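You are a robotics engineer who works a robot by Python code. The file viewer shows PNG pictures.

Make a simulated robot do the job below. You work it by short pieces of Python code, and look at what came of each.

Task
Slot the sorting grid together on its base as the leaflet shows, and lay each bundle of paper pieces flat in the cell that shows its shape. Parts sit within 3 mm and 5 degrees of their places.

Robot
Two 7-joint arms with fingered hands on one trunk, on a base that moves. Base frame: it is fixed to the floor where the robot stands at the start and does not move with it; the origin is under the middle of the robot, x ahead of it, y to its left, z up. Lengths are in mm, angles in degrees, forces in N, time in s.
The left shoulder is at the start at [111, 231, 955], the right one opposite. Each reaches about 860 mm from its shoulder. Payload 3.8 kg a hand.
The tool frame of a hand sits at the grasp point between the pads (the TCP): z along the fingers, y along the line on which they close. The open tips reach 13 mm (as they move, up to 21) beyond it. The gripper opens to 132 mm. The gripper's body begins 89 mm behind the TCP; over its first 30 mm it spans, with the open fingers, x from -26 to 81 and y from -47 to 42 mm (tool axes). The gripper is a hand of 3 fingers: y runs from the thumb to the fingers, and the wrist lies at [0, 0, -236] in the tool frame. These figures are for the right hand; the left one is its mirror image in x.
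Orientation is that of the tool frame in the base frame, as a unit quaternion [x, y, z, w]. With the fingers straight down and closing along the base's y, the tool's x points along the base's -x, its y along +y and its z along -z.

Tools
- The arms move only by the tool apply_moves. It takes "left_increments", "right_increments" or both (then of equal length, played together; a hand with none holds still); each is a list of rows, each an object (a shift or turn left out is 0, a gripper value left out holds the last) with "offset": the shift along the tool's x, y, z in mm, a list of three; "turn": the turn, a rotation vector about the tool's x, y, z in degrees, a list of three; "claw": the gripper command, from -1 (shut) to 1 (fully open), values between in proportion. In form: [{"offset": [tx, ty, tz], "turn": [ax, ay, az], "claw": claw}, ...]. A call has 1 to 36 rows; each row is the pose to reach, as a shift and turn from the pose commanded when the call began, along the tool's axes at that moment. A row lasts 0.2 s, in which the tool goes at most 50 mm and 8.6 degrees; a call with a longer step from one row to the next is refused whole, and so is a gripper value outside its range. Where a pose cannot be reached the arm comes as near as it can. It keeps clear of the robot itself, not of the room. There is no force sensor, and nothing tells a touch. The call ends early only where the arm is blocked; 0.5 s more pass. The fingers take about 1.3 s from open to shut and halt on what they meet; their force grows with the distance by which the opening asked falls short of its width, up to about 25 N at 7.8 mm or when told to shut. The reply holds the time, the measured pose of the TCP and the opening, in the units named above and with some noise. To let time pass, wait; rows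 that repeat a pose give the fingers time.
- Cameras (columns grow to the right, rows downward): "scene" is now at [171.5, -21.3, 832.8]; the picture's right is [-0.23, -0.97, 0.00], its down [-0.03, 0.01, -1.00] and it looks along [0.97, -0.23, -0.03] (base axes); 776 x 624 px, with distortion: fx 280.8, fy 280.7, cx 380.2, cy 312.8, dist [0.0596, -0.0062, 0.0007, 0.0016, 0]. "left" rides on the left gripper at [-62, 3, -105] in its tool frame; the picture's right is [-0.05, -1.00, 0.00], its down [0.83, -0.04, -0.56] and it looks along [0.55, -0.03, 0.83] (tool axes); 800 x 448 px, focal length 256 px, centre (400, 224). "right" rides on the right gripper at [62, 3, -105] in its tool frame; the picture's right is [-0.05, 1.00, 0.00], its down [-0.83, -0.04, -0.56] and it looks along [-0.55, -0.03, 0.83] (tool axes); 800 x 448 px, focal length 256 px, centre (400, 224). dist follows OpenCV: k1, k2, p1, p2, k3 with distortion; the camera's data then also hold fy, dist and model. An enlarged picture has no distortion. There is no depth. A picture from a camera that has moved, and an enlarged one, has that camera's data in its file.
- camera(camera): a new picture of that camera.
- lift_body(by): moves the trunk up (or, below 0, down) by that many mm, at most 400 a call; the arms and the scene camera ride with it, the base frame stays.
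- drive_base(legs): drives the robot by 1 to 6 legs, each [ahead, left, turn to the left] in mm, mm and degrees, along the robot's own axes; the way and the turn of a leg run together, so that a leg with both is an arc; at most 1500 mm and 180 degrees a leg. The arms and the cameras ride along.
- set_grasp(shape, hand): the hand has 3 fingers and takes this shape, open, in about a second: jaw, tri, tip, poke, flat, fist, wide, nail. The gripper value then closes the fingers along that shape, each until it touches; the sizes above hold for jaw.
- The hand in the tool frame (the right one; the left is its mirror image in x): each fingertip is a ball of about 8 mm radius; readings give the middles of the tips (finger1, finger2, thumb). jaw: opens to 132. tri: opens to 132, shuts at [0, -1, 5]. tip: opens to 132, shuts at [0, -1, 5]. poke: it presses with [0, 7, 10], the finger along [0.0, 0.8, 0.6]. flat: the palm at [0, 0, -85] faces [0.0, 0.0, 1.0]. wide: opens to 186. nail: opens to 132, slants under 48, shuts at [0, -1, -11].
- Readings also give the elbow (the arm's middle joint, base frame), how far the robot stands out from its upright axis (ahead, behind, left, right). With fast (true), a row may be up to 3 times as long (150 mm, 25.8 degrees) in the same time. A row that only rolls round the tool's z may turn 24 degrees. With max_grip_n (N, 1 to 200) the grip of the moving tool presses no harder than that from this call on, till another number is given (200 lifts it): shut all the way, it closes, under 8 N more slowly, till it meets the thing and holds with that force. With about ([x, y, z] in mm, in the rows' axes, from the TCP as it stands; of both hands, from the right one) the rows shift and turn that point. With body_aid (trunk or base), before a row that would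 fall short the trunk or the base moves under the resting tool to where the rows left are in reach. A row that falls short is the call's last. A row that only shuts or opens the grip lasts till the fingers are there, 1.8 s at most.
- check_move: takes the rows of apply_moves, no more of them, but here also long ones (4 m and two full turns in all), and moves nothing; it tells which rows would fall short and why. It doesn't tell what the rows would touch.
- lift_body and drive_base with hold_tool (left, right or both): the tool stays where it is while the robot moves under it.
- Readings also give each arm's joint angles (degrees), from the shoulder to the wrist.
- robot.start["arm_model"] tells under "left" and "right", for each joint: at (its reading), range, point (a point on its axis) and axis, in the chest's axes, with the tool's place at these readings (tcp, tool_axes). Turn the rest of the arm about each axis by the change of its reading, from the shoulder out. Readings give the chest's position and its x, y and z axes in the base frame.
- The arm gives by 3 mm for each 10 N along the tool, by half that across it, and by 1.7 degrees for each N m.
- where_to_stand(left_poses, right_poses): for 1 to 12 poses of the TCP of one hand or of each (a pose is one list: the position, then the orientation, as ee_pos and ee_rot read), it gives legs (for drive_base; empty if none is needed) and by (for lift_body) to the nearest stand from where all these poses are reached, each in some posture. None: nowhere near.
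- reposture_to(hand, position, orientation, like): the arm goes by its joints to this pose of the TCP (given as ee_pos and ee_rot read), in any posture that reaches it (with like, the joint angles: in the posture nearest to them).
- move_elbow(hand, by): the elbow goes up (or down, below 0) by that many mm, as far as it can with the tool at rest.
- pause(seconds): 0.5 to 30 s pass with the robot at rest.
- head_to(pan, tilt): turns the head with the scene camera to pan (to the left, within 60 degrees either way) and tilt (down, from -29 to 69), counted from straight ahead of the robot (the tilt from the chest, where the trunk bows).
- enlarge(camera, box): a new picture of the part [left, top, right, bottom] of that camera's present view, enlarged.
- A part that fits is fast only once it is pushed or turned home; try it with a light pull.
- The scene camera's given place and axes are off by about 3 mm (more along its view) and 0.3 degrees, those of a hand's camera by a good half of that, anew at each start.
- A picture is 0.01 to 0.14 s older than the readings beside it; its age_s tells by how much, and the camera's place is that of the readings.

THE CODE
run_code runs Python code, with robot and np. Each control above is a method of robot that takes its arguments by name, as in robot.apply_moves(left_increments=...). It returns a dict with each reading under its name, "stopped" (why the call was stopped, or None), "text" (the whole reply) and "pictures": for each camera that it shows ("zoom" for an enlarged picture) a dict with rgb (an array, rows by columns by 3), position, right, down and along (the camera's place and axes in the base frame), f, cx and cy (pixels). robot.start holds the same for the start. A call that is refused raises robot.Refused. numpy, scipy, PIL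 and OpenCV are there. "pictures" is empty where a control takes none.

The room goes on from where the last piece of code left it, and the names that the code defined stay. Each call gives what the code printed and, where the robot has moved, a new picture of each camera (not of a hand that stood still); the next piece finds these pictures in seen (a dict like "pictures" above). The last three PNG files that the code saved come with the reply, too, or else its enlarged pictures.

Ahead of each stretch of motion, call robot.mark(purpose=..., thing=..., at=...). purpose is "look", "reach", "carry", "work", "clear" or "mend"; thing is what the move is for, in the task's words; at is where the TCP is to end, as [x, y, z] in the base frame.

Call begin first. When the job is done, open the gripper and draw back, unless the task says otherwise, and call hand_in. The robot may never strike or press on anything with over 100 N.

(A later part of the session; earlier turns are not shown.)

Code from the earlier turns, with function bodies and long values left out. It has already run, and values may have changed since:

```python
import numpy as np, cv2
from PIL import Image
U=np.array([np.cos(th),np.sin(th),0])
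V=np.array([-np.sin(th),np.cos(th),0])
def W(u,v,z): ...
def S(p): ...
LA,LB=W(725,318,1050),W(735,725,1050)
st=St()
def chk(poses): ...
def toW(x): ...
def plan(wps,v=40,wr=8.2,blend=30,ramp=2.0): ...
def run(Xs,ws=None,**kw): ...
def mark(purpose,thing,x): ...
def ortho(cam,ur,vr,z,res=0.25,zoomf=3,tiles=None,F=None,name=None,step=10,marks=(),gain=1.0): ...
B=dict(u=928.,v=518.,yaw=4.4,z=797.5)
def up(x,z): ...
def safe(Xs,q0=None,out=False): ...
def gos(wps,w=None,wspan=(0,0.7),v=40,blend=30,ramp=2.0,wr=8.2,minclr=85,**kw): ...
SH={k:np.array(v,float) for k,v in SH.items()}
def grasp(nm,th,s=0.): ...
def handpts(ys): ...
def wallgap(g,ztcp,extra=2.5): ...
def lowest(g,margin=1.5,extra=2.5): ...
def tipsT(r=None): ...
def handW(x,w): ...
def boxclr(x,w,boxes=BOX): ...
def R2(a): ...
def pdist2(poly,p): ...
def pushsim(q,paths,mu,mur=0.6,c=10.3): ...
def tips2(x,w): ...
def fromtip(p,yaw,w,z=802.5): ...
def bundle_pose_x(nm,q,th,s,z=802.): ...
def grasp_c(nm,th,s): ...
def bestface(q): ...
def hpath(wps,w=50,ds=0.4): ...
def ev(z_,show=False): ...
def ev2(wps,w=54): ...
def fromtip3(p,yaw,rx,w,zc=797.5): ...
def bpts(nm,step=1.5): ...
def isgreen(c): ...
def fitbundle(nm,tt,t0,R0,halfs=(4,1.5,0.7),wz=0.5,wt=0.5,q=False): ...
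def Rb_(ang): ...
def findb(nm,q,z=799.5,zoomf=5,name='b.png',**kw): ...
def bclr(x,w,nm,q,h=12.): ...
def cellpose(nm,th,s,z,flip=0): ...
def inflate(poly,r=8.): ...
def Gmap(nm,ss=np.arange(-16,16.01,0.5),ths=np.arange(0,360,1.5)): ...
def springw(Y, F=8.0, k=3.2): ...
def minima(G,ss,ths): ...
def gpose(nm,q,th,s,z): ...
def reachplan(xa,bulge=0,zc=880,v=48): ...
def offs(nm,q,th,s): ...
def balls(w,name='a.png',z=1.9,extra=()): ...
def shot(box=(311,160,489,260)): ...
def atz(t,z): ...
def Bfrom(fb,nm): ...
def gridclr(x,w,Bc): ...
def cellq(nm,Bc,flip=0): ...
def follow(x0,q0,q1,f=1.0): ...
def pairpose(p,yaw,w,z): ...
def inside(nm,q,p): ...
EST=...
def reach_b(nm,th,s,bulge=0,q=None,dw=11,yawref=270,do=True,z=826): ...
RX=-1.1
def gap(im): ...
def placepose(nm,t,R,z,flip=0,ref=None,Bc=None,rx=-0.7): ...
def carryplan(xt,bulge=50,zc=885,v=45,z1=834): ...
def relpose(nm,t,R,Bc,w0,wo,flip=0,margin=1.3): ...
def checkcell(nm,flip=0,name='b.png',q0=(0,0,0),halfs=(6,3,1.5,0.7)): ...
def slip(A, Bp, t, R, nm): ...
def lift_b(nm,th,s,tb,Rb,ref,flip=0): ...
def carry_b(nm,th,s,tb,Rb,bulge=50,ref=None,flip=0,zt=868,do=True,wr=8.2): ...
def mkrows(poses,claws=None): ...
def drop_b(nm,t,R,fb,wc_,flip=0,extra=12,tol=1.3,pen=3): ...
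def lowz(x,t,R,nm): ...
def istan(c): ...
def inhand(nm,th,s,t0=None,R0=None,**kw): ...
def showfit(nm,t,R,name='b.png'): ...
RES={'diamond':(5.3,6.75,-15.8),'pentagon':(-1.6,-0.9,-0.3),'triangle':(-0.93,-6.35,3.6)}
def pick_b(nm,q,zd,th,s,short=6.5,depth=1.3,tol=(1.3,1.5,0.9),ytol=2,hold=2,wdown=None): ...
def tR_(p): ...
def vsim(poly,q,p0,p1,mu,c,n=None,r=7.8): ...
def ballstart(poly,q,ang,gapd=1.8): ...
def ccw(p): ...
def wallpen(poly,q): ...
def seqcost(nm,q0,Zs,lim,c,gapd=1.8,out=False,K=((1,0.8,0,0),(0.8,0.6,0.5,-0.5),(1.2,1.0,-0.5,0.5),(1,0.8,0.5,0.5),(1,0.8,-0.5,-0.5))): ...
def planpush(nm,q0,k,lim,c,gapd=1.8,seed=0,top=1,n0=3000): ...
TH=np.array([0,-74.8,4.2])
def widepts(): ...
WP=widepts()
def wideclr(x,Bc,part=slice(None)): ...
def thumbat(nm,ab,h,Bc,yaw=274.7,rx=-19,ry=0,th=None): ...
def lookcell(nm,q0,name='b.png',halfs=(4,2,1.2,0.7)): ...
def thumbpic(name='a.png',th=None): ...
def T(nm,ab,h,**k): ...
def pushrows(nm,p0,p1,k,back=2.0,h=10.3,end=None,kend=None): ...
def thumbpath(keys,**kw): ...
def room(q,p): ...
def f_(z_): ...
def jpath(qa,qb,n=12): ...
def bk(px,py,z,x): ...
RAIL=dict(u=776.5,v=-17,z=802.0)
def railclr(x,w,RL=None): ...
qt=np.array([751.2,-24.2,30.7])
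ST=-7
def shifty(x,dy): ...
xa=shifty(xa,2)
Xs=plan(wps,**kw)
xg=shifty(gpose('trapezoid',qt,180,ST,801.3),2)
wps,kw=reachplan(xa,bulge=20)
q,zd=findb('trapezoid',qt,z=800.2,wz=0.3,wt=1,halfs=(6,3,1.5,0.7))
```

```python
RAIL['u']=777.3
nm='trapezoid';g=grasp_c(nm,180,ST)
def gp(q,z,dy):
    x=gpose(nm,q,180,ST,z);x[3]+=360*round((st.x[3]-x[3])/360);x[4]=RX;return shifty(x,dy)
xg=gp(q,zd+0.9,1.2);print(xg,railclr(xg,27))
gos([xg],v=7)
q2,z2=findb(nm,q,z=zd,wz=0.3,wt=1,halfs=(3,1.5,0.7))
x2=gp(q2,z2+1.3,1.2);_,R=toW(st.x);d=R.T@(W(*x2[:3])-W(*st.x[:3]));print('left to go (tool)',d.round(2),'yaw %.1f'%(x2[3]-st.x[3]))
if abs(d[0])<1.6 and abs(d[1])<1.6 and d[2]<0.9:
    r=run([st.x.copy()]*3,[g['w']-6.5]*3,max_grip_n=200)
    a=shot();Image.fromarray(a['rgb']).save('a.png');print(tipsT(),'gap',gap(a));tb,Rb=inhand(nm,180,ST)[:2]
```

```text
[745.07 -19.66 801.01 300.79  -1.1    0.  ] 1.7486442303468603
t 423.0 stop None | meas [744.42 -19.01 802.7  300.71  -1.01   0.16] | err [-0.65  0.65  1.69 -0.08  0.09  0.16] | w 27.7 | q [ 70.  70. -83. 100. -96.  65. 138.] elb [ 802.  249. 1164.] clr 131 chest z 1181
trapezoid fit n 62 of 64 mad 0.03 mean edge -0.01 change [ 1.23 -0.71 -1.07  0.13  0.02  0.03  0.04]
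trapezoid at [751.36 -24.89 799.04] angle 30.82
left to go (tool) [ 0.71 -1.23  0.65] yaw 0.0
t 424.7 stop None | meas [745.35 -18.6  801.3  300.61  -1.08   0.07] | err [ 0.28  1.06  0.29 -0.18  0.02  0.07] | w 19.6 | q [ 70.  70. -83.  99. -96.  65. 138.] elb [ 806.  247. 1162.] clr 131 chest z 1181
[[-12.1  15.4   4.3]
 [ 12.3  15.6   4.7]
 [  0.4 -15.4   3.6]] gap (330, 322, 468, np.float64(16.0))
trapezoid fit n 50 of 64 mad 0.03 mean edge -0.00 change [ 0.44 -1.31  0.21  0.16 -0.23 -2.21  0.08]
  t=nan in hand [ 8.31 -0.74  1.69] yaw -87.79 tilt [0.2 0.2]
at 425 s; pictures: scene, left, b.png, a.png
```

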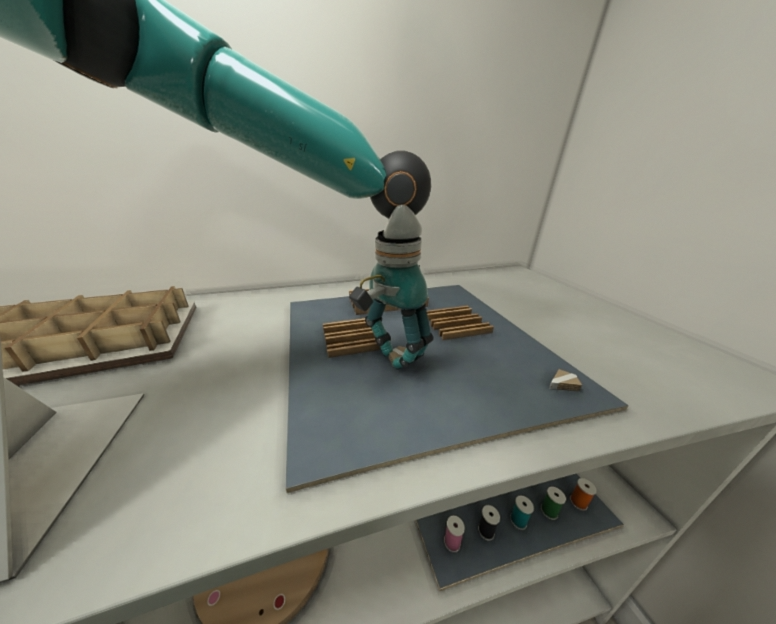

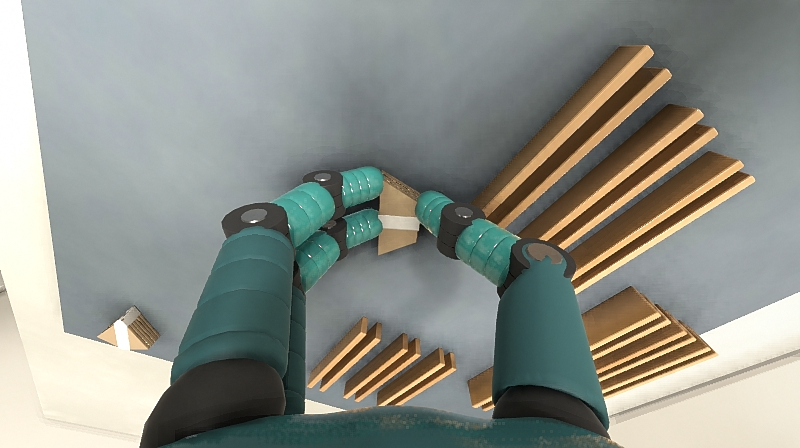

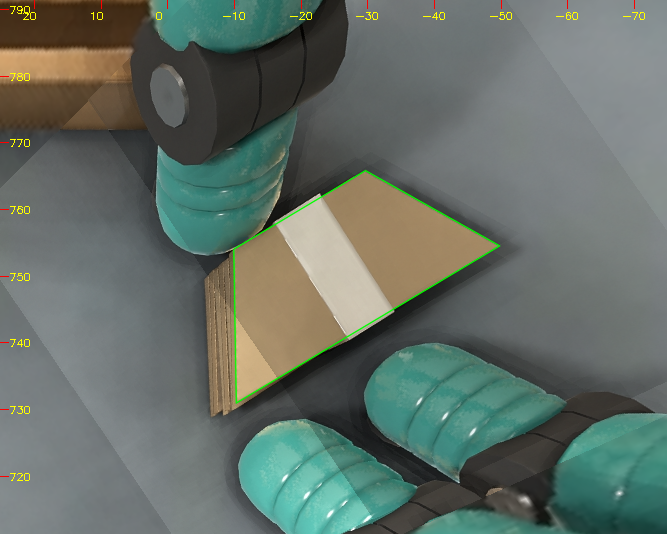

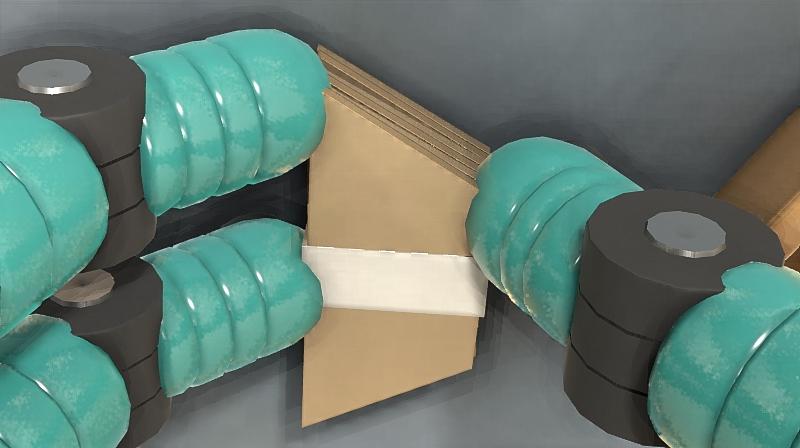

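```python
t2,Rb2=lift_b('trapezoid',180,ST,tb,Rb,274.5)
print(t2); carry_b('trapezoid',180,ST,t2,Rb2,bulge=40,ref=274.5,do=False)
```

```text
t 426.0 stop None | meas [745.57 -18.15 820.5  300.54  -0.99   0.  ] | err [ 0.49  1.51 -0.51 -0.25  0.11  0.  ] | w 19.6 | q [ 72.  71. -82. 101. -95.  67. 138.] elb [ 805.  255. 1175.] clr 137 chest z 1181
[[-12.1  15.4   4.3]
 [ 12.3  15.6   4.7]
 [  0.4 -15.4   3.6]] (329, 322, 469, np.float64(16.1)) (329, 322, 470, np.float64(16.2)) slip px (0.998, 0)
trapezoid fit n 47 of 64 mad 0.04 mean edge 0.03 change [-0.22  0.27  0.3   0.39 -0.53  0.97  0.08]
  t=nan in hand [ 8.03 -0.53  1.39] yaw -88.76 tilt [0.4 0.5]
[ 8.03 -0.53  1.39]
[890.8 592.8 868.  275.9  -0.7   0. ] 20 (138, np.float64(0.0), array([  77.,  135., -138.,   83.,  -43.,   45.,   -0.]), array([ 674.,  549., 1303.]))
at 426 s; pictures: scene, left, a.png
```

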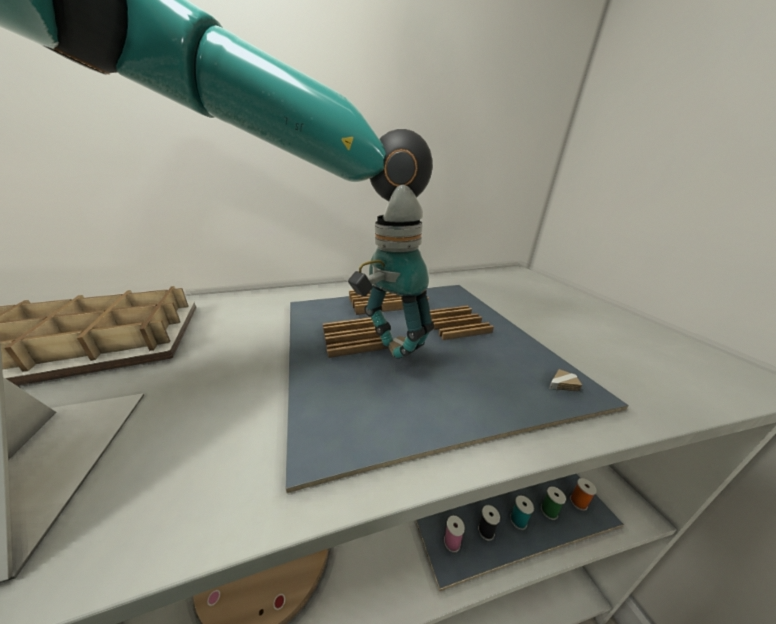

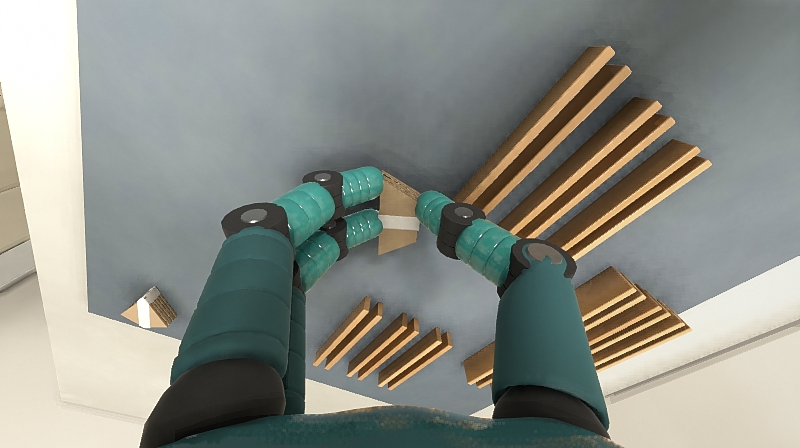

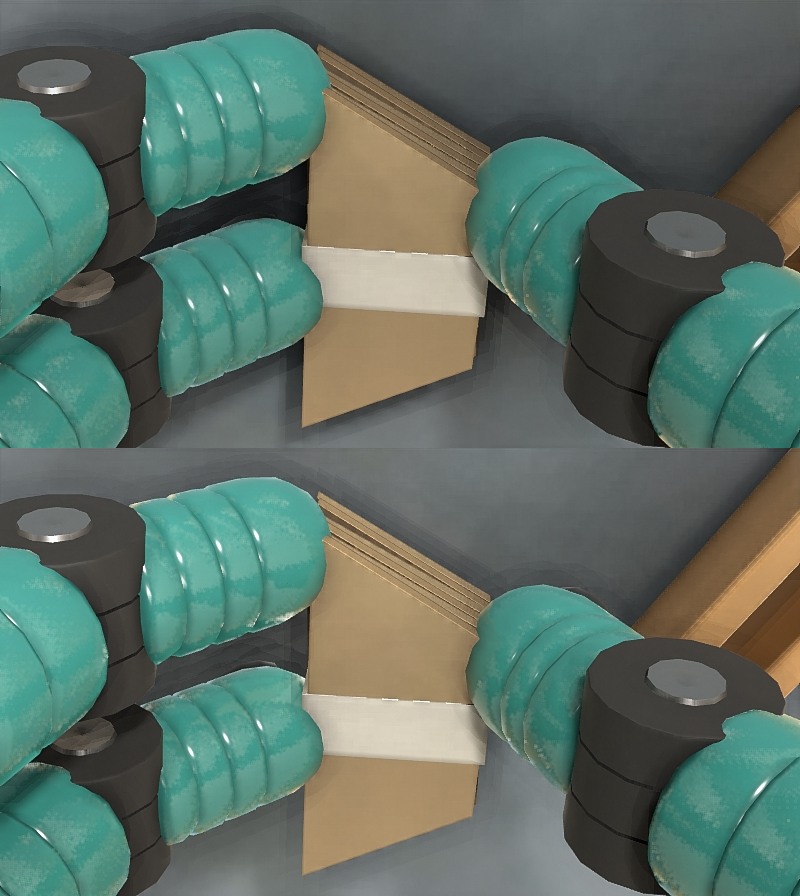

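```python
tb,Rb=t2,Rb2
t2,Rb2,fb=carry_b('trapezoid',180,ST,tb,Rb,bulge=40,ref=274.5)
print(t2,st.x)
Bc=Bfrom(fb,'trapezoid');print(Bc)
xr=relpose('trapezoid',t2,Rb2,Bc,20-4,20+11);print(safe([xr]))
```

```text
[890.8 592.8 868.  275.9  -0.7   0. ] 20 (138, np.float64(0.0), array([  77.,  135., -138.,   83.,  -43.,   45.,   -0.]), array([ 674.,  549., 1303.]))
t 430.4 stop None | meas [892.06 592.68 867.7  276.06  -0.73  -0.04] | err [ 1.23 -0.16 -0.3   0.2  -0.03 -0.04] | w 19.6 | q [  73.  133. -137.   83.  -38.   43.   -3.] elb [ 681.  541. 1308.] clr 151 chest z 1182
[[-12.1  15.4   4.3]
 [ 12.3  15.6   4.7]
 [  0.4 -15.4   3.6]] (326, 322, 466, np.float64(16.0))
trapezoid fit n 54 of 64 mad 0.03 mean edge 0.00 change [ 0.31 -0.33 -0.29  0.59 -0.28 -1.08  0.03]
  t=nan in hand [ 8.37 -0.83  1.68] yaw -87.68 tilt [0.6 0.3]
base fit n 131 mad 0.026 | centre [930.09 518.62 797.83] yaw 4.289 tilt [-0.24  0.37] {} {'edge': 51, 'kite': 36, 'slot': 14, 'trap': 30}
[ 8.37 -0.83  1.68] [890.82 592.85 868.   275.86  -0.7    0.  ]
{'u': np.float64(930.0906820404679), 'v': np.float64(518.617623988935), 'z': np.float64(798.4092201190703), 'yaw': np.float64(4.288554604267734)}
release [889.38 592.06 850.41 276.61  -0.7    0.  ] drop 39.1
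(142, np.float64(0.0), array([  76.,  131., -142.,   83.,  -37.,   41.,   -3.]), array([ 689.,  539., 1300.]))
at 430 s; pictures: scene, left, a.png
```

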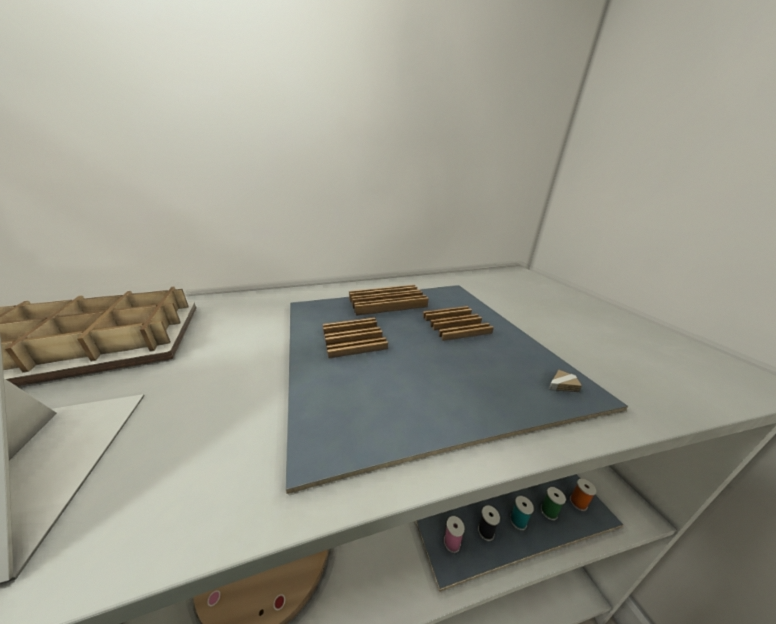

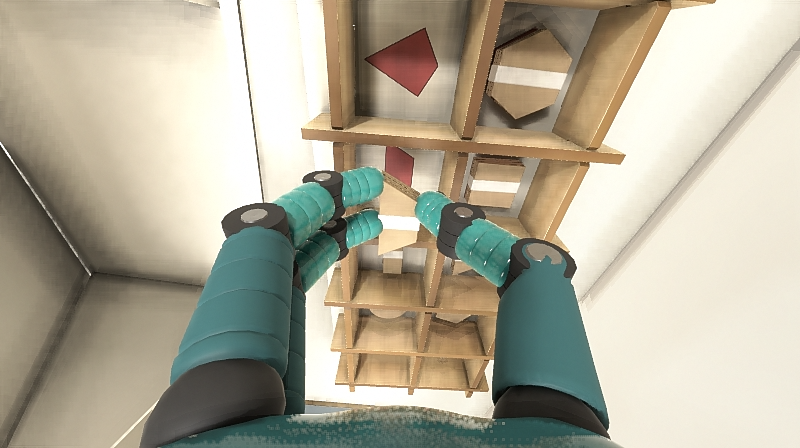

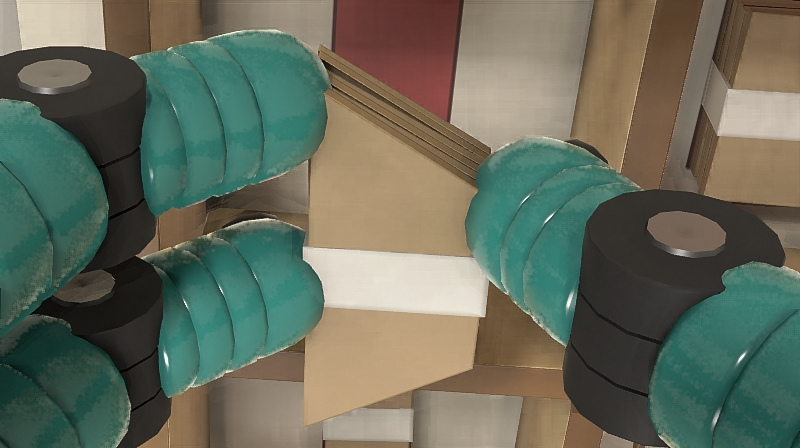

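```python
fb['bp']=fb['bp']+np.array([0,0,0.3])
res=drop_b('trapezoid',atz(t2,1.6)+[0,0.4,0],Rb,fb,20,pen=4,extra=12,tol=1.3)
print(res[0])
```

```text
release [889.91 592.09 850.46 275.53  -0.7    0.  ] drop 38.9
t 431.9 stop None | meas [891.39 592.44 852.5  275.58  -0.82  -0.12] | err [ 1.48  0.35  2.04  0.05 -0.12 -0.12] | w 19.7 | q [  76.  131. -142.   82.  -36.   41.   -4.] elb [ 690.  539. 1299.] clr 142 chest z 1182
base fit n 99 mad 0.021 | centre [929.97 518.9  797.67] yaw 4.483 tilt [-0.22  0.24] {} {'edge': 43, 'kite': 37, 'slot': 15, 'trap': 4}
left [-0.37  0.14  0.    0.19  0.    0.  ] floor z -0.6301268850274937
t 433.0 stop None | meas [891.32 592.32 852.4  275.58  -0.82  -0.12] | err [ 1.4   0.23  1.94  0.05 -0.12 -0.12] | w 32.0 | q [  76.  131. -142.   82.  -37.   41.   -4.] elb [ 690.  539. 1299.] clr 142 chest z 1182
base fit n 103 mad 0.018 | centre [929.94 518.84 797.45] yaw 4.427 tilt [-0.24  0.33] {} {'edge': 49, 'kite': 37, 'slot': 13, 'trap': 4}
trapezoid fit n 53 of 64 mad 0.03 mean edge 0.01 change [ 1.41  2.71 -0.   -0.01  0.03  1.68  0.03]
trapezoid at [892.   586.83 809.18] angle 6.11
==> trapezoid off a,b [1.41 2.71] turn 1.7 top 11.2
[1.41 2.71 1.68]
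at 433 s; pictures: scene, left, b.png
```

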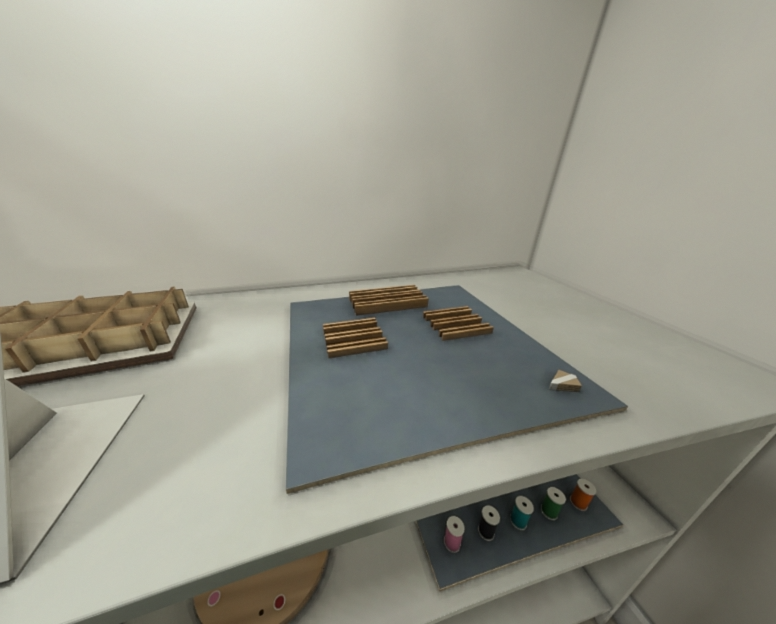

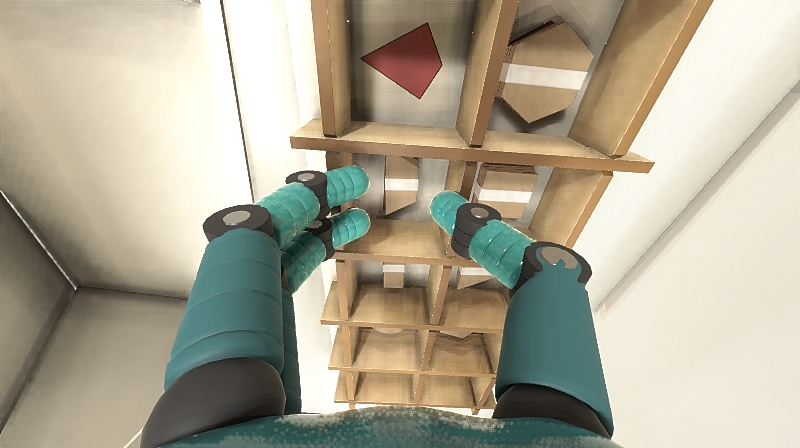

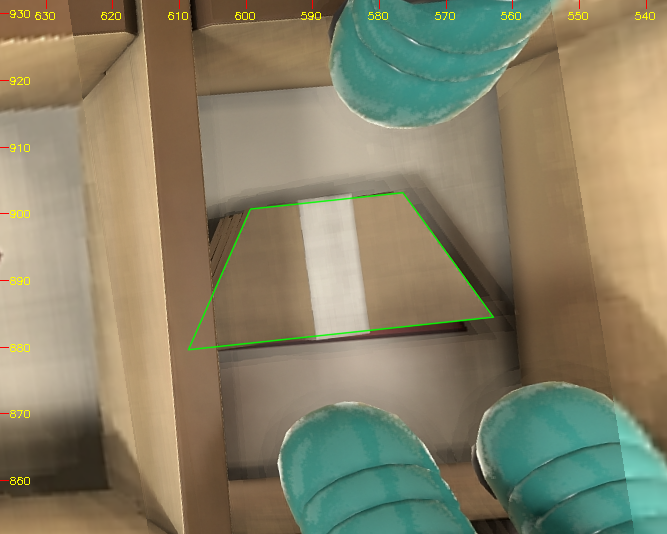

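```python
nm='trapezoid';Bc=res[1];q0=np.array([1.41,2.71,1.68])
print(TH)
for yaw in (255,265,275.5,285):
    for rx in (-15,-19,-23):
        k=dict(yaw=yaw,rx=rx);print(yaw,rx,[wideclr(T(nm,p,10.3,**k),Bc) for p in ((18.3,20.7),(16.5,17.5),(10,10))],safe([T(nm,(18,20),60,**k),T(nm,(18,20),10.3,**k)])[:3])
p0=np.array([18.6,20.7]);p1=np.array([16.0,17.6])
rg=np.random.default_rng(0);N=200;e=rg.normal(0,0.6,(N,2))
for p1 in ([16.6,17.4],[16.0,17.6],[15.5,18.0],[16.2,18.2]):
    o=vsim(SH[nm]-[-1.1,0],np.tile([q0[0]-1.1,q0[1],np.radians(q0[2])],(N,1)),p0+e+[1,1],np.array(p1)+e,rg.uniform(0.15,0.45,N),rg.uniform(14,24,N),r=9)
    o[:,0]+=1.1;o[:,2]=np.degrees(o[:,2]);print(p1,o.mean(0).round(2),o.std(0).round(2))
```

```text
[  0.  -74.8   4.2]
255 -15 [0.7, 3.4, 9.9] (141, np.float64(0.0), array([  61.,  117., -147.,   77.,  -15.,   46.,  -39.]))
255 -19 [0.5, 2.3, 8.8] (151, np.float64(0.0), array([  60.,  115., -147.,   74.,  -15.,   52.,  -38.]))
255 -23 [-0.6, 1.2, 7.7] (159, np.float64(0.0), array([  59.,  111., -147.,   69.,  -14.,   57.,  -37.]))
265 -15 [0.9, 3.9, 10.4] (141, np.float64(0.0), array([  62.,  118., -147.,   78.,  -14.,   48.,  -30.]))
265 -19 [0.9, 2.7, 9.2] (152, np.float64(0.0), array([  60.,  114., -147.,   73.,  -11.,   54.,  -31.]))
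265 -23 [-0.2, 1.6, 8.1] (160, np.float64(0.0), array([  56.,  110., -146.,   68.,   -8.,   60.,  -32.]))
275.5 -15 [1.2, 4.4, 11.0] (141, np.float64(0.0), array([  62.,  118., -147.,   78.,  -11.,   49.,  -21.]))
275.5 -19 [1.2, 3.3, 9.8] (152, np.float64(0.0), array([  59.,  114., -147.,   73.,   -7.,   55.,  -24.]))
275.5 -23 [0.3, 2.1, 8.6] (159, np.float64(0.0), array([  54.,  110., -146.,   68.,   -2.,   62.,  -26.]))
285 -15 [0.4, 3.6, 10.3] (141, np.float64(0.0), array([  61.,  118., -146.,   78.,   -8.,   49.,  -14.]))
285 -19 [0.2, 2.7, 9.2] (152, np.float64(0.0), array([  59.,  114., -147.,   73.,   -3.,   56.,  -17.]))
285 -23 [-0.3, 1.5, 8.0] (159, np.float64(0.0), array([  53.,  109., -146.,   67.,    3.,   64.,  -20.]))
[16.6, 17.4] [-0.48  0.45  1.32] [0.4  0.53 0.48]
[16.0, 17.6] [-0.79  0.27  1.65] [0.41 0.47 0.27]
[15.5, 18.0] [-1.    0.34  2.21] [0.43 0.43 0.16]
[16.2, 18.2] [-0.47  0.73  1.86] [0.42 0.45 0.2 ]
at 433 s; pictures: none, as the robot has not moved
```

```python
k=dict(yaw=275.5,rx=-16)
x1=up(st.x,870);x2=T(nm,(15,17),62,**k);x3=T(nm,(16,18),23.5,**k)
Xa=plan([x1,x2],v=[12,16],blend=[6,0],wr=5);s0=st.x.copy();st.x=Xa[-1].copy();Xb=plan([x3],v=11);st.x=s0
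na=len(Xa);ws=[None]*2+list(np.linspace(32,132,na-1)[1:])+[132]*len(Xb);Xs=np.vstack([Xa,Xb])
print(na,len(Xb),[round(x[2]) for x in Xs],[round(x[4]) for x in Xs],[None if w is None else round(w) for w in ws])
print([wideclr(x,Bc) for x in Xs],[round(gridclr(x,w or 32,Bc),1) for x,w in zip(Xa,ws)],safe(Xs));print(chk([toW(x) for x in Xs])[:200])
```

```text
8 6 [853, 861, 871, 874, 878, 881, 884, 885, 882, 875, 865, 856, 849, 846] [-1, -1, -2, -5, -9, -12, -15, -16, -16, -16, -16, -16, -16, -16] [None, None, 49, 65, 82, 99, 115, 132, 132, 132, 132, 132, 132, 132]
[15.6, 19.7, 25.6, 23.9, 17.1, 15.1, 17.1, 18.1, 16.0, 10.5, 5.8, 5.2, 4.0, 3.9] [np.float64(4.1), np.float64(10.9), np.float64(19.4), np.float64(21.1), np.float64(22.5), np.float64(23.0), np.float64(20.4), np.float64(18.0)] (143, np.float64(0.0), array([  71.,  123., -147.,   78.,  -24.,   53.,  -13.]), array([ 717.,  514., 1293.]))
every row is in reach
left fingertips at the last pose, as now bent (base frame): [[918.0, 426.0, 848.0], [915.0, 402.0, 848.0], [963.0, 409.0, 835.0]]
at 433 s; pictures: scene
```

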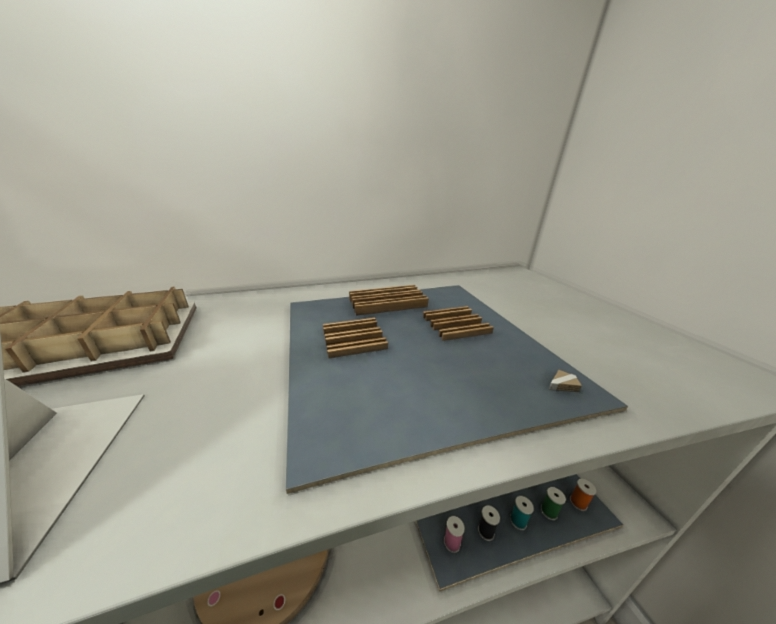

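```python
p0_=robot.camera(camera='left')['pictures']['left'];p0=p0_
xc=(902.64,447.37,852.22,184.13,-0.7,0)
print('plate edge',[bk(*p,787,xc)[:2].round(1) for p in [(60,243),(503,293)]],'rib feet',[bk(*p,787,xc)[:2].round(1) for p in [(157,265),(421,293)]])
xc2=(908.44,381.08,853.46,182.66,-0.7,0)
print('plate edge',[bk(*p,787,xc2)[:2].round(1) for p in [(5,238),(440,291)]],'rib feet',[bk(*p,787,xc2)[:2].round(1) for p in [(92,268),(357,292)]])
print(S(LA),S(LB))
for x in (x2,x3,T(nm,(18.3,20.7),10.3,**k)):
    p,R=toW(x);Q=p+WP[:,:3]@R.T;Q=np.c_[Q@U,Q@V,Q[:,2]];i=Q[:,0].argmin();print(Q[i].round(0),Q[:,1].min().round(),Q[:,1].max().round())
Image.fromarray(p0_['rgb']).save('a.png')
```

```text
plate edge [array([793.2, 732.2]), array([784.4, 331.3])] rib feet [array([777.4, 657.6]), array([773.4, 410.7])]
plate edge [array([805.9, 715.5]), array([781.9, 329.3])] rib feet [array([776.5, 659.3]), array([771.3, 410.8])]
[ 725.  318. 1050.] [ 735.  725. 1050.]
[754. 600. 900.] 572.0 607.0
[755. 601. 861.] 574.0 608.0
[757. 604. 848.] 576.0 611.0
at 433 s; pictures: a.png
```

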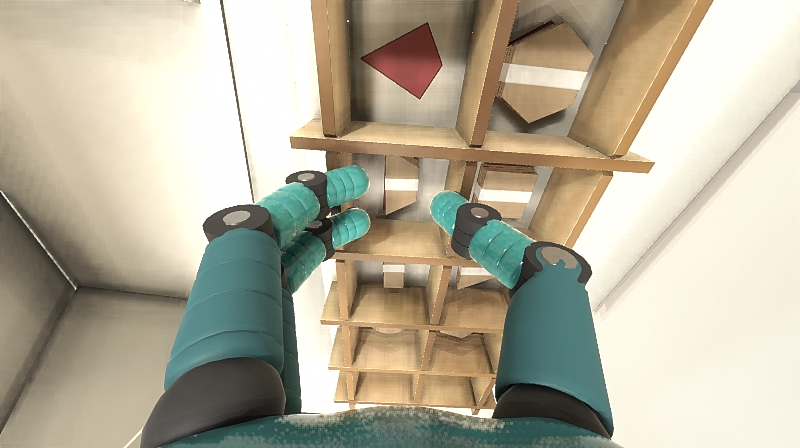

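```python
mark('mend','trapezoid bundle',x3)
r=run(Xs,ws)
d,Bc=lookcell(nm,q0)
```

```text
t 436.3 stop None | meas [835.58 597.85 845.8  275.67 -16.04  -0.02] | err [ 0.64  1.43 -0.34  0.17 -0.04 -0.02] | w 130.7 | q [  66.  121. -145.   78.  -19.   52.  -16.] elb [ 725.  504. 1293.] clr 147 chest z 1183
base fit n 168 mad 0.02 | centre [929.1  518.26 798.  ] yaw 4.377 tilt [0.22 0.35] {} {'edge': 99, 'kite': 41, 'rect': 6, 'slot': 5, 'trap': 17}
trapezoid fit n 45 of 64 mad 0.04 mean edge -0.03 change [ 0.17 -0.04 -0.02  0.02  0.01 -0.13  0.01]
trapezoid at [891.39 586.26 809.36] angle 5.93
==> trapezoid off [1.58 2.68 1.55] | thumb [16.8 18.5] h 23.2
at 436 s; pictures: scene, left, b.png
```

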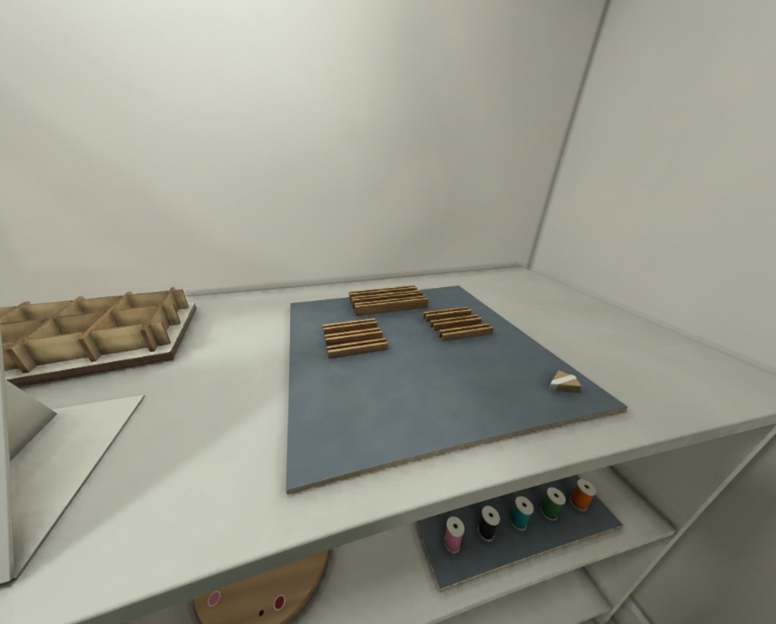

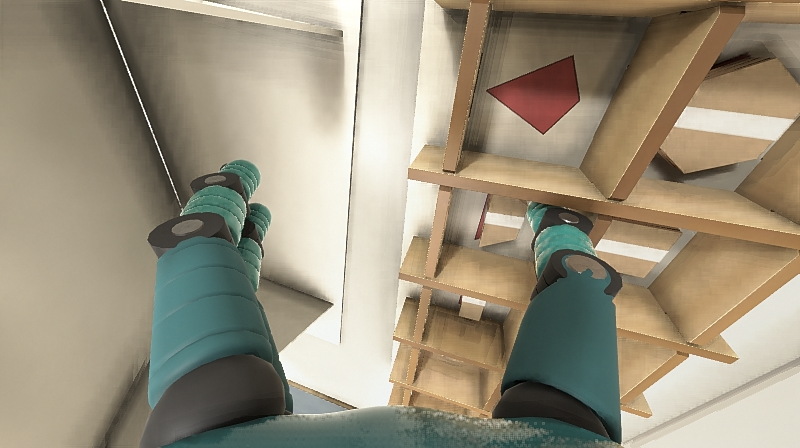

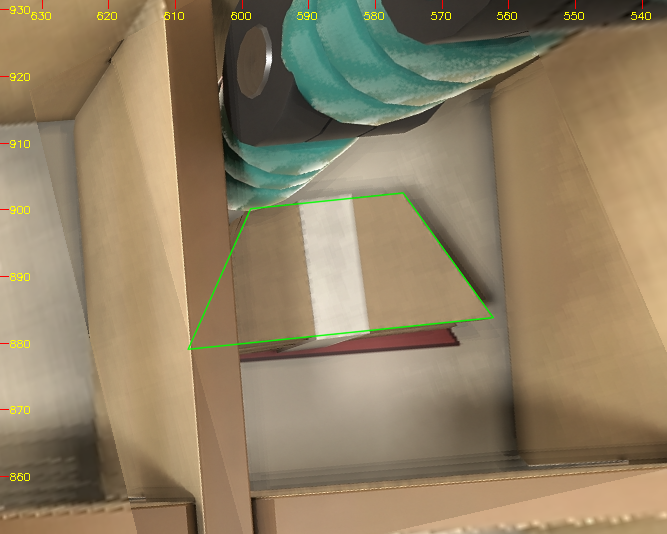

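```python
p0=np.array([18.7,20.7]);p1=np.array([16.6,17.7])
Xs=pushrows(nm,p0,p1,k,back=1.5,h=10.6)
mark('work','trapezoid bundle',T(nm,p1,10.6,**k))
r=run(Xs)
d,Bc=lookcell(nm,(0,0.5,1.5))
```

```text
4 3 4 [1.3, 1.2, 1.2, 1.2, 1.9, 3.4, 4.1, 4.1, 3.6, 3.0, 3.0, 3.0] (143, np.float64(0.0), array([  60.,  121., -142.,   79.,  -17.,   51.,  -18.]), array([ 727.,  502., 1297.]))
t 438.9 stop None | meas [835.2  596.24 847.6  275.51 -16.04  -0.  ] | err [-0.36 -0.65  0.16  0.01 -0.04 -0.  ] | w 130.7 | q [  46.  119. -132.   80.   -9.   51.  -22.] elb [ 737.  487. 1296.] clr 151 chest z 1181
base fit n 154 mad 0.021 | centre [930.57 518.53 799.54] yaw 4.430 tilt [1.09 0.18] {} {'edge': 104, 'kite': 43, 'rect': 7}
trapezoid fit n 47 of 64 mad 0.05 mean edge -0.05 change [-0.74  0.06 -0.03  0.03  0.01  0.62  0.02]
trapezoid at [890.64 584.18 810.17] angle 6.55
==> trapezoid off [-0.74  0.54  2.12] | thumb [16.1 18.8] h 23.7
at 439 s; pictures: scene, b.png
```

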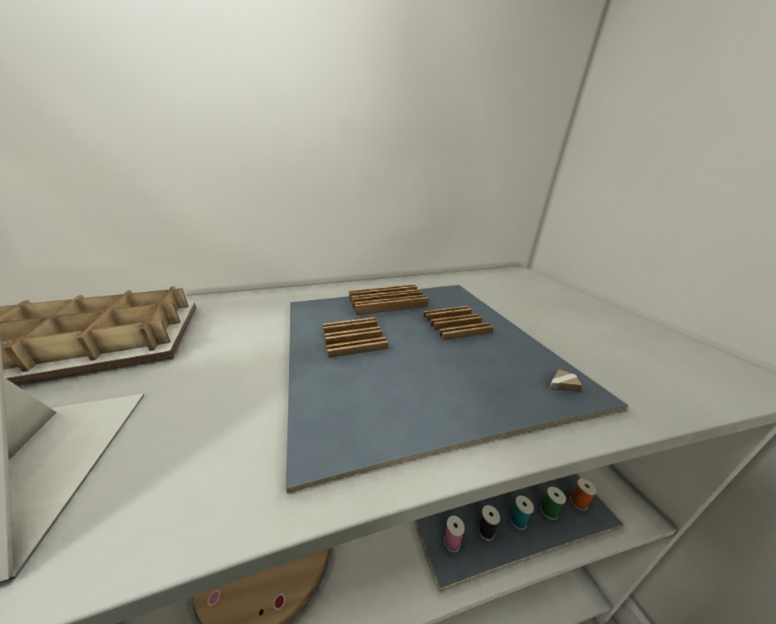

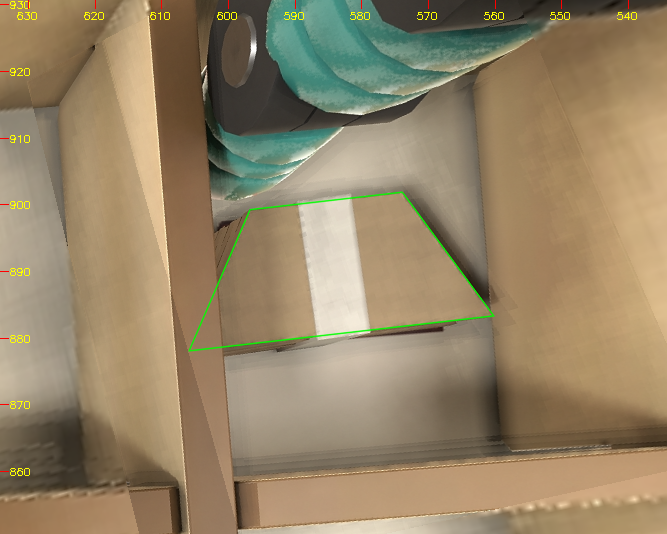

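```python
RES['trapezoid']=d
thK=-(90+np.degrees(np.arctan2(16.8,33)));dK=np.array([np.cos(np.radians(thK)),np.sin(np.radians(thK))]);xK=np.array([-dK[1],dK[0]]);sK=round(float(np.array([8,16.8])@xK),2);thK=round(thK,2)
g=grasp_c('kite',thK,sK);print(thK,sK,g)
qk=np.array(EST['kite']);xa=gpose('kite',qk,thK,sK,826);xa[3]+=360*round((250-xa[3])/360);print(xa)
x1=T(nm,(15,17),64,**k)
for bul,zc in ((900,890),(920,890),(930,910)):
    m1=np.array([bul,500,zc,272,-4,0]);m2=np.array([bul-50,150,zc,260,0,0]);e=(xa-m2)[:2];e/=np.linalg.norm(e)
    wps=[x1,m1,m2,np.r_[xa[:2]-e*35,xa[2]+28,xa[3]+1,0,0],xa];kw=dict(v=[14,35,48,48,25],blend=[5,50,120,25,0])
    Xs=plan(wps,**kw);print(len(Xs),safe(Xs))
```

```text
-116.98 -0.49 {'d': array([-0.45, -0.89]), 'x': array([ 0.89, -0.45]), 'tcp': array([1.08, 3.21]), 'y': (np.float64(22.949999999999687), np.float64(22.949999999999687), np.float64(22.949999999999687)), 'w': np.float64(29.899999999999373), 'n': (np.float64(-0.00023071822285254873), np.float64(-0.00023071822282074318), np.float64(-0.017873203481100428)), 'vertex': (False, False, True)}
[ 640.2  -228.58  826.    248.42    0.      0.  ]
26 (96, np.float64(0.0), array([  75.,   27.,  -60.,   56., -109.,   86.,   81.]), array([ 676.,   67., 1093.]))
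26 (108, np.float64(0.0), array([  77.,   28.,  -64.,   56., -106.,   84.,   81.]), array([ 678.,   66., 1100.]))
27 (108, np.float64(0.0), array([  76.,   28.,  -63.,   56., -107.,   85.,   81.]), array([ 677.,   66., 1098.]))
at 439 s; pictures: none, as the robot has not moved
```

```python
m1=np.array([925,500,890,272,-4,0]);m2=np.array([875,150,890,260,0,0]);e=(xa-m2)[:2];e/=np.linalg.norm(e)
xa[4]=RX
wps=[x1,m1,m2,np.r_[xa[:2]-e*35,xa[2]+28,xa[3]+1,0,0],xa];kw=dict(v=[14,35,48,48,25],blend=[5,50,120,25,0])
Xs=plan(wps,**kw);print(len(Xs),safe(Xs));print(chk([toW(x) for x in Xs])[:100])
for x in Xs[:14]:
    p,R=toW(x);Q=p+WP[:,:3]@R.T;print(x.round(0),'min u %.0f'%(Q@U).min(),wideclr(x,Bc))
print([x[:3].round().tolist() for x in Xs[14:]])
mc,me,qq=safe(Xs,out=True)
s0=st.x.copy();st.x=up(xa,821)
t_=np.r_[-g['tcp']@g['x'],-g['tcp']@g['d'],1.3]
xt=np.array([886.7+3,652.7,868,337.5,-0.7,0])
for b in (60,100,130):
    w_,k_=carryplan(xt,bulge=b,z1=838);X2=plan(w_,**k_);print(b,len(X2),safe(X2,q0=qq))
st.x=s0
```

```text
26 (111, np.float64(0.0), array([  77.,   28.,  -64.,   55., -105.,   84.,   80.]), array([ 677.,   64., 1102.]))
every row is in reach
left fingertips at the last pose, as now bent (base frame): [[524.0, -305.0, 8
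[835. 597. 851. 276. -16.   0.] min u 756 3.4
[835. 596. 861. 276. -16.   0.] min u 756 4.8
[835. 596. 875. 276. -16.   0.] min u 755 9.7
[840. 589. 888. 275. -15.   0.] min u 760 19.2
[864. 564. 888. 274. -12.   0.] min u 784 22.3
[888. 539. 889. 273.  -9.   0.] min u 807 27.4
[909. 510. 890. 272.  -6.   0.] min u 829 32.8
[919. 469. 890. 271.  -4.   0.] min u 839 34.1
[914. 422. 890. 269.  -3.   0.] min u 834 34.6
[907. 375. 890. 268.  -3.   0.] min u 827 38.6
[900. 328. 890. 266.  -2.   0.] min u 820 42.8
[894. 281. 890. 264.  -1.   0.] min u 813 62.7
[886. 234. 890. 263.  -1.   0.] min u 805 95.6
[874. 188. 889. 261.  -1.   0.] min u 793 134.0
[[859.0, 142.0, 887.0], [840.0, 99.0, 884.0], [817.0, 57.0, 880.0], [792.0, 17.0, 876.0], [767.0, -24.0, 872.0], [742.0, -64.0, 868.0], [717.0, -105.0, 864.0], [692.0, -145.0, 860.0], [667.0, -185.0, 855.0], [650.0, -212.0, 842.0], [643.0, -224.0, 830.0], [640.0, -229.0, 826.0]]
60 26 (107, np.float64(0.0), array([  56.,  121., -146.,   73.,    6.,   44.,   24.]), array([ 725.,  502., 1300.]))
100 26 (108, np.float64(0.0), array([  57.,  122., -147.,   73.,    5.,   44.,   24.]), array([ 723.,  503., 1300.]))
130 27 (108, np.float64(0.0), array([  54.,  121., -145.,   73.,    8.,   44.,   23.]), array([ 727.,  499., 1300.]))
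at 439 s; pictures: scene
```

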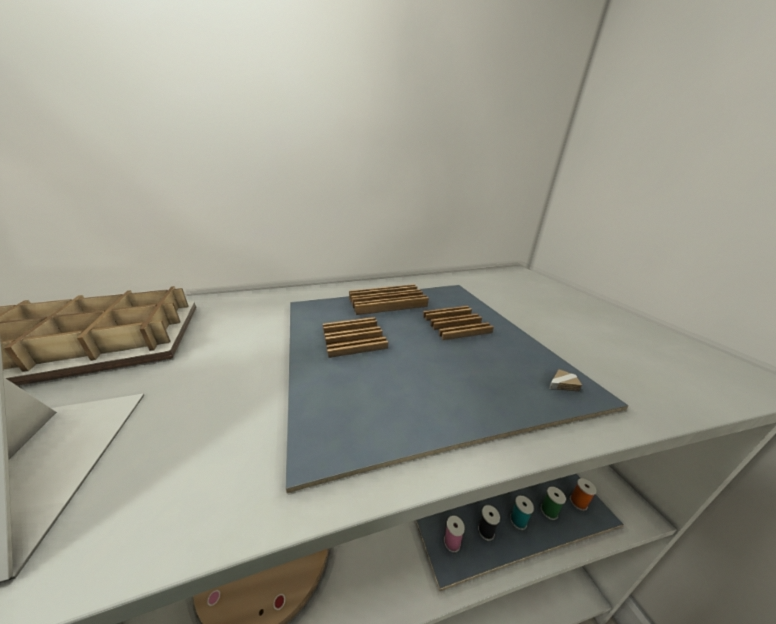

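```python
n=len(Xs);ws=[None]*4+list(np.linspace(132,41,10)[1:])+[41]*(n-13)
mark('reach','kite bundle',up(xa,801.4));r=run(Xs,ws)
q,zd=findb('kite',qk,wz=0.3,wt=1,halfs=(6,3,1.5,0.7));print(q,zd)
```

```text
t 444.5 stop None | meas [ 641.53 -228.63  826.9   248.62   -1.02   -0.03] | err [ 1.34 -0.05  0.9   0.2   0.08 -0.03] | w 41.0 | q [  77.   28.  -63.   55. -106.   85.   80.] elb [ 676.   65. 1098.] clr 216 chest z 1181
kite fit n 73 of 73 mad 0.05 mean edge 0.02 change [ 0.58 -1.04  0.82 -0.01 -0.01 -0.15  0.01]
kite at [ 635.92 -228.48  800.32] angle -84.75
[ 635.92 -228.48  -84.75] 800.3218144703087
at 444 s; pictures: scene, left, b.png
```

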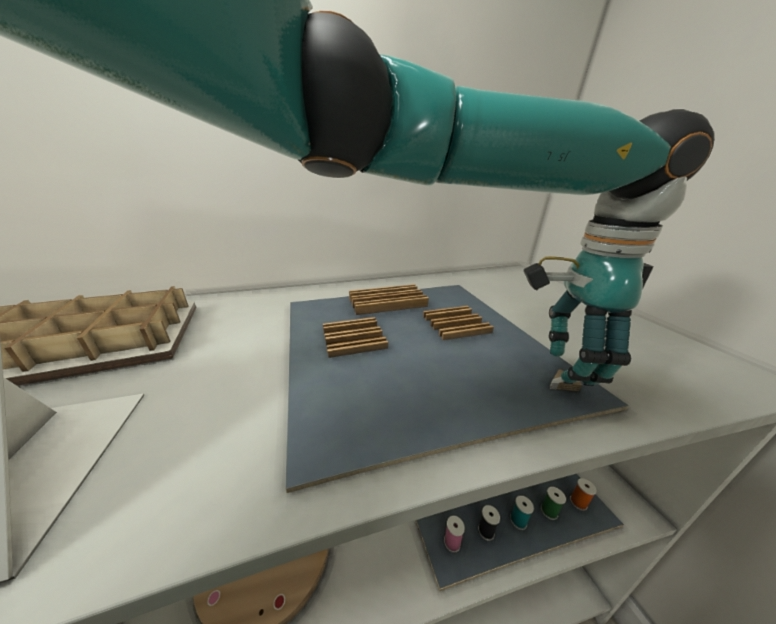

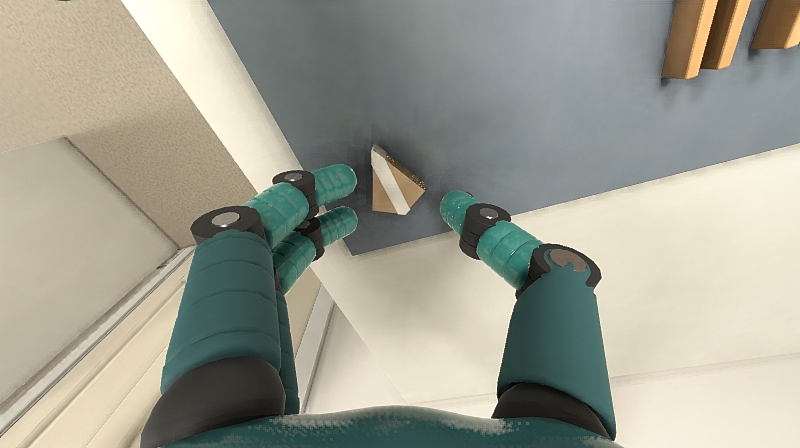

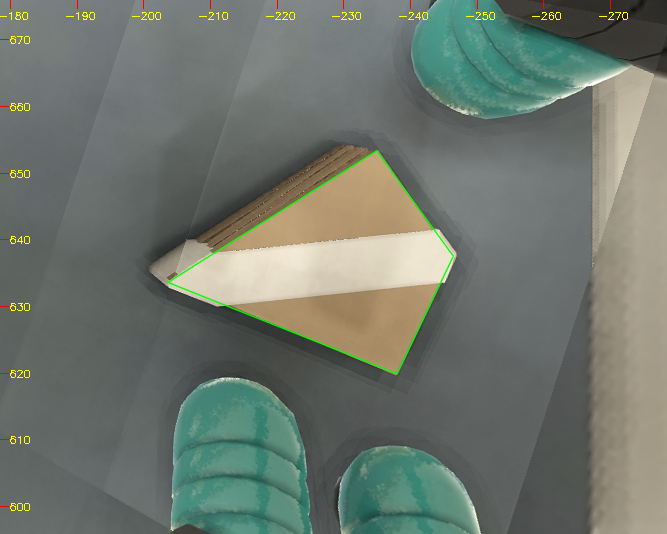

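```python
tb,Rb=pick_b('kite',q,zd-0.5,thK,sK,short=6.5,tol=(0.9,1.5,0.9))
print(tb,st.x,'planned',-g['tcp']@g['x'],-g['tcp']@g['d'])
print('vertex in tool',(tb+Rb@np.array([8,16.8,0])).round(2))
```

```text
t 445.7 stop None | meas [ 641.13 -229.63  802.4   248.26   -0.87   -0.08] | err [ 1.92 -0.37  1.28 -0.01  0.23 -0.08] | w 41.0 | q [  75.   26.  -64.   51. -107.   82.   78.] elb [ 669.   64. 1090.] clr 217 chest z 1181
kite fit n 73 of 73 mad 0.05 mean edge 0.00 change [-0.78 -0.72 -0.    0.    0.02  0.16 -0.01]
kite at [ 635.12 -227.76  799.82] angle -84.58
left to go (tool) [-0.38  1.    0.02] yaw 0.2
open gap (206, 211, 577, np.float64(41.4))
t 446.8 stop None | meas [ 641.32 -230.51  802.3   248.36   -0.61   -0.07] | err [ 2.11 -1.25  1.18  0.09  0.49 -0.07] | w 27.3 | q [  75.   26.  -64.   51. -107.   82.   78.] elb [ 669.   64. 1090.] clr 217 chest z 1181
[[-11.8  19.6   4.5]
 [ 11.6  18.9   4.6]
 [  1.  -22.5   3.8]] gap (288, 283, 533, np.float64(27.8)) contact 29.899999999999373
kite fit n 64 of 73 mad 0.04 mean edge -0.00 change [ 0.86  1.53  0.58  0.53  0.05 -2.16 -0.  ]
  t=nan in hand [0.56 1.59 1.32] yaw -24.82 tilt [0.3 0.5]
[0.56 1.59 1.32] [ 639.21 -229.26  801.12  248.27   -1.1     0.  ] planned 0.49 3.350000000000052
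vertex in tool [  0.77 -17.01   1.18]
at 447 s; pictures: scene, left, b.png, a.png
```

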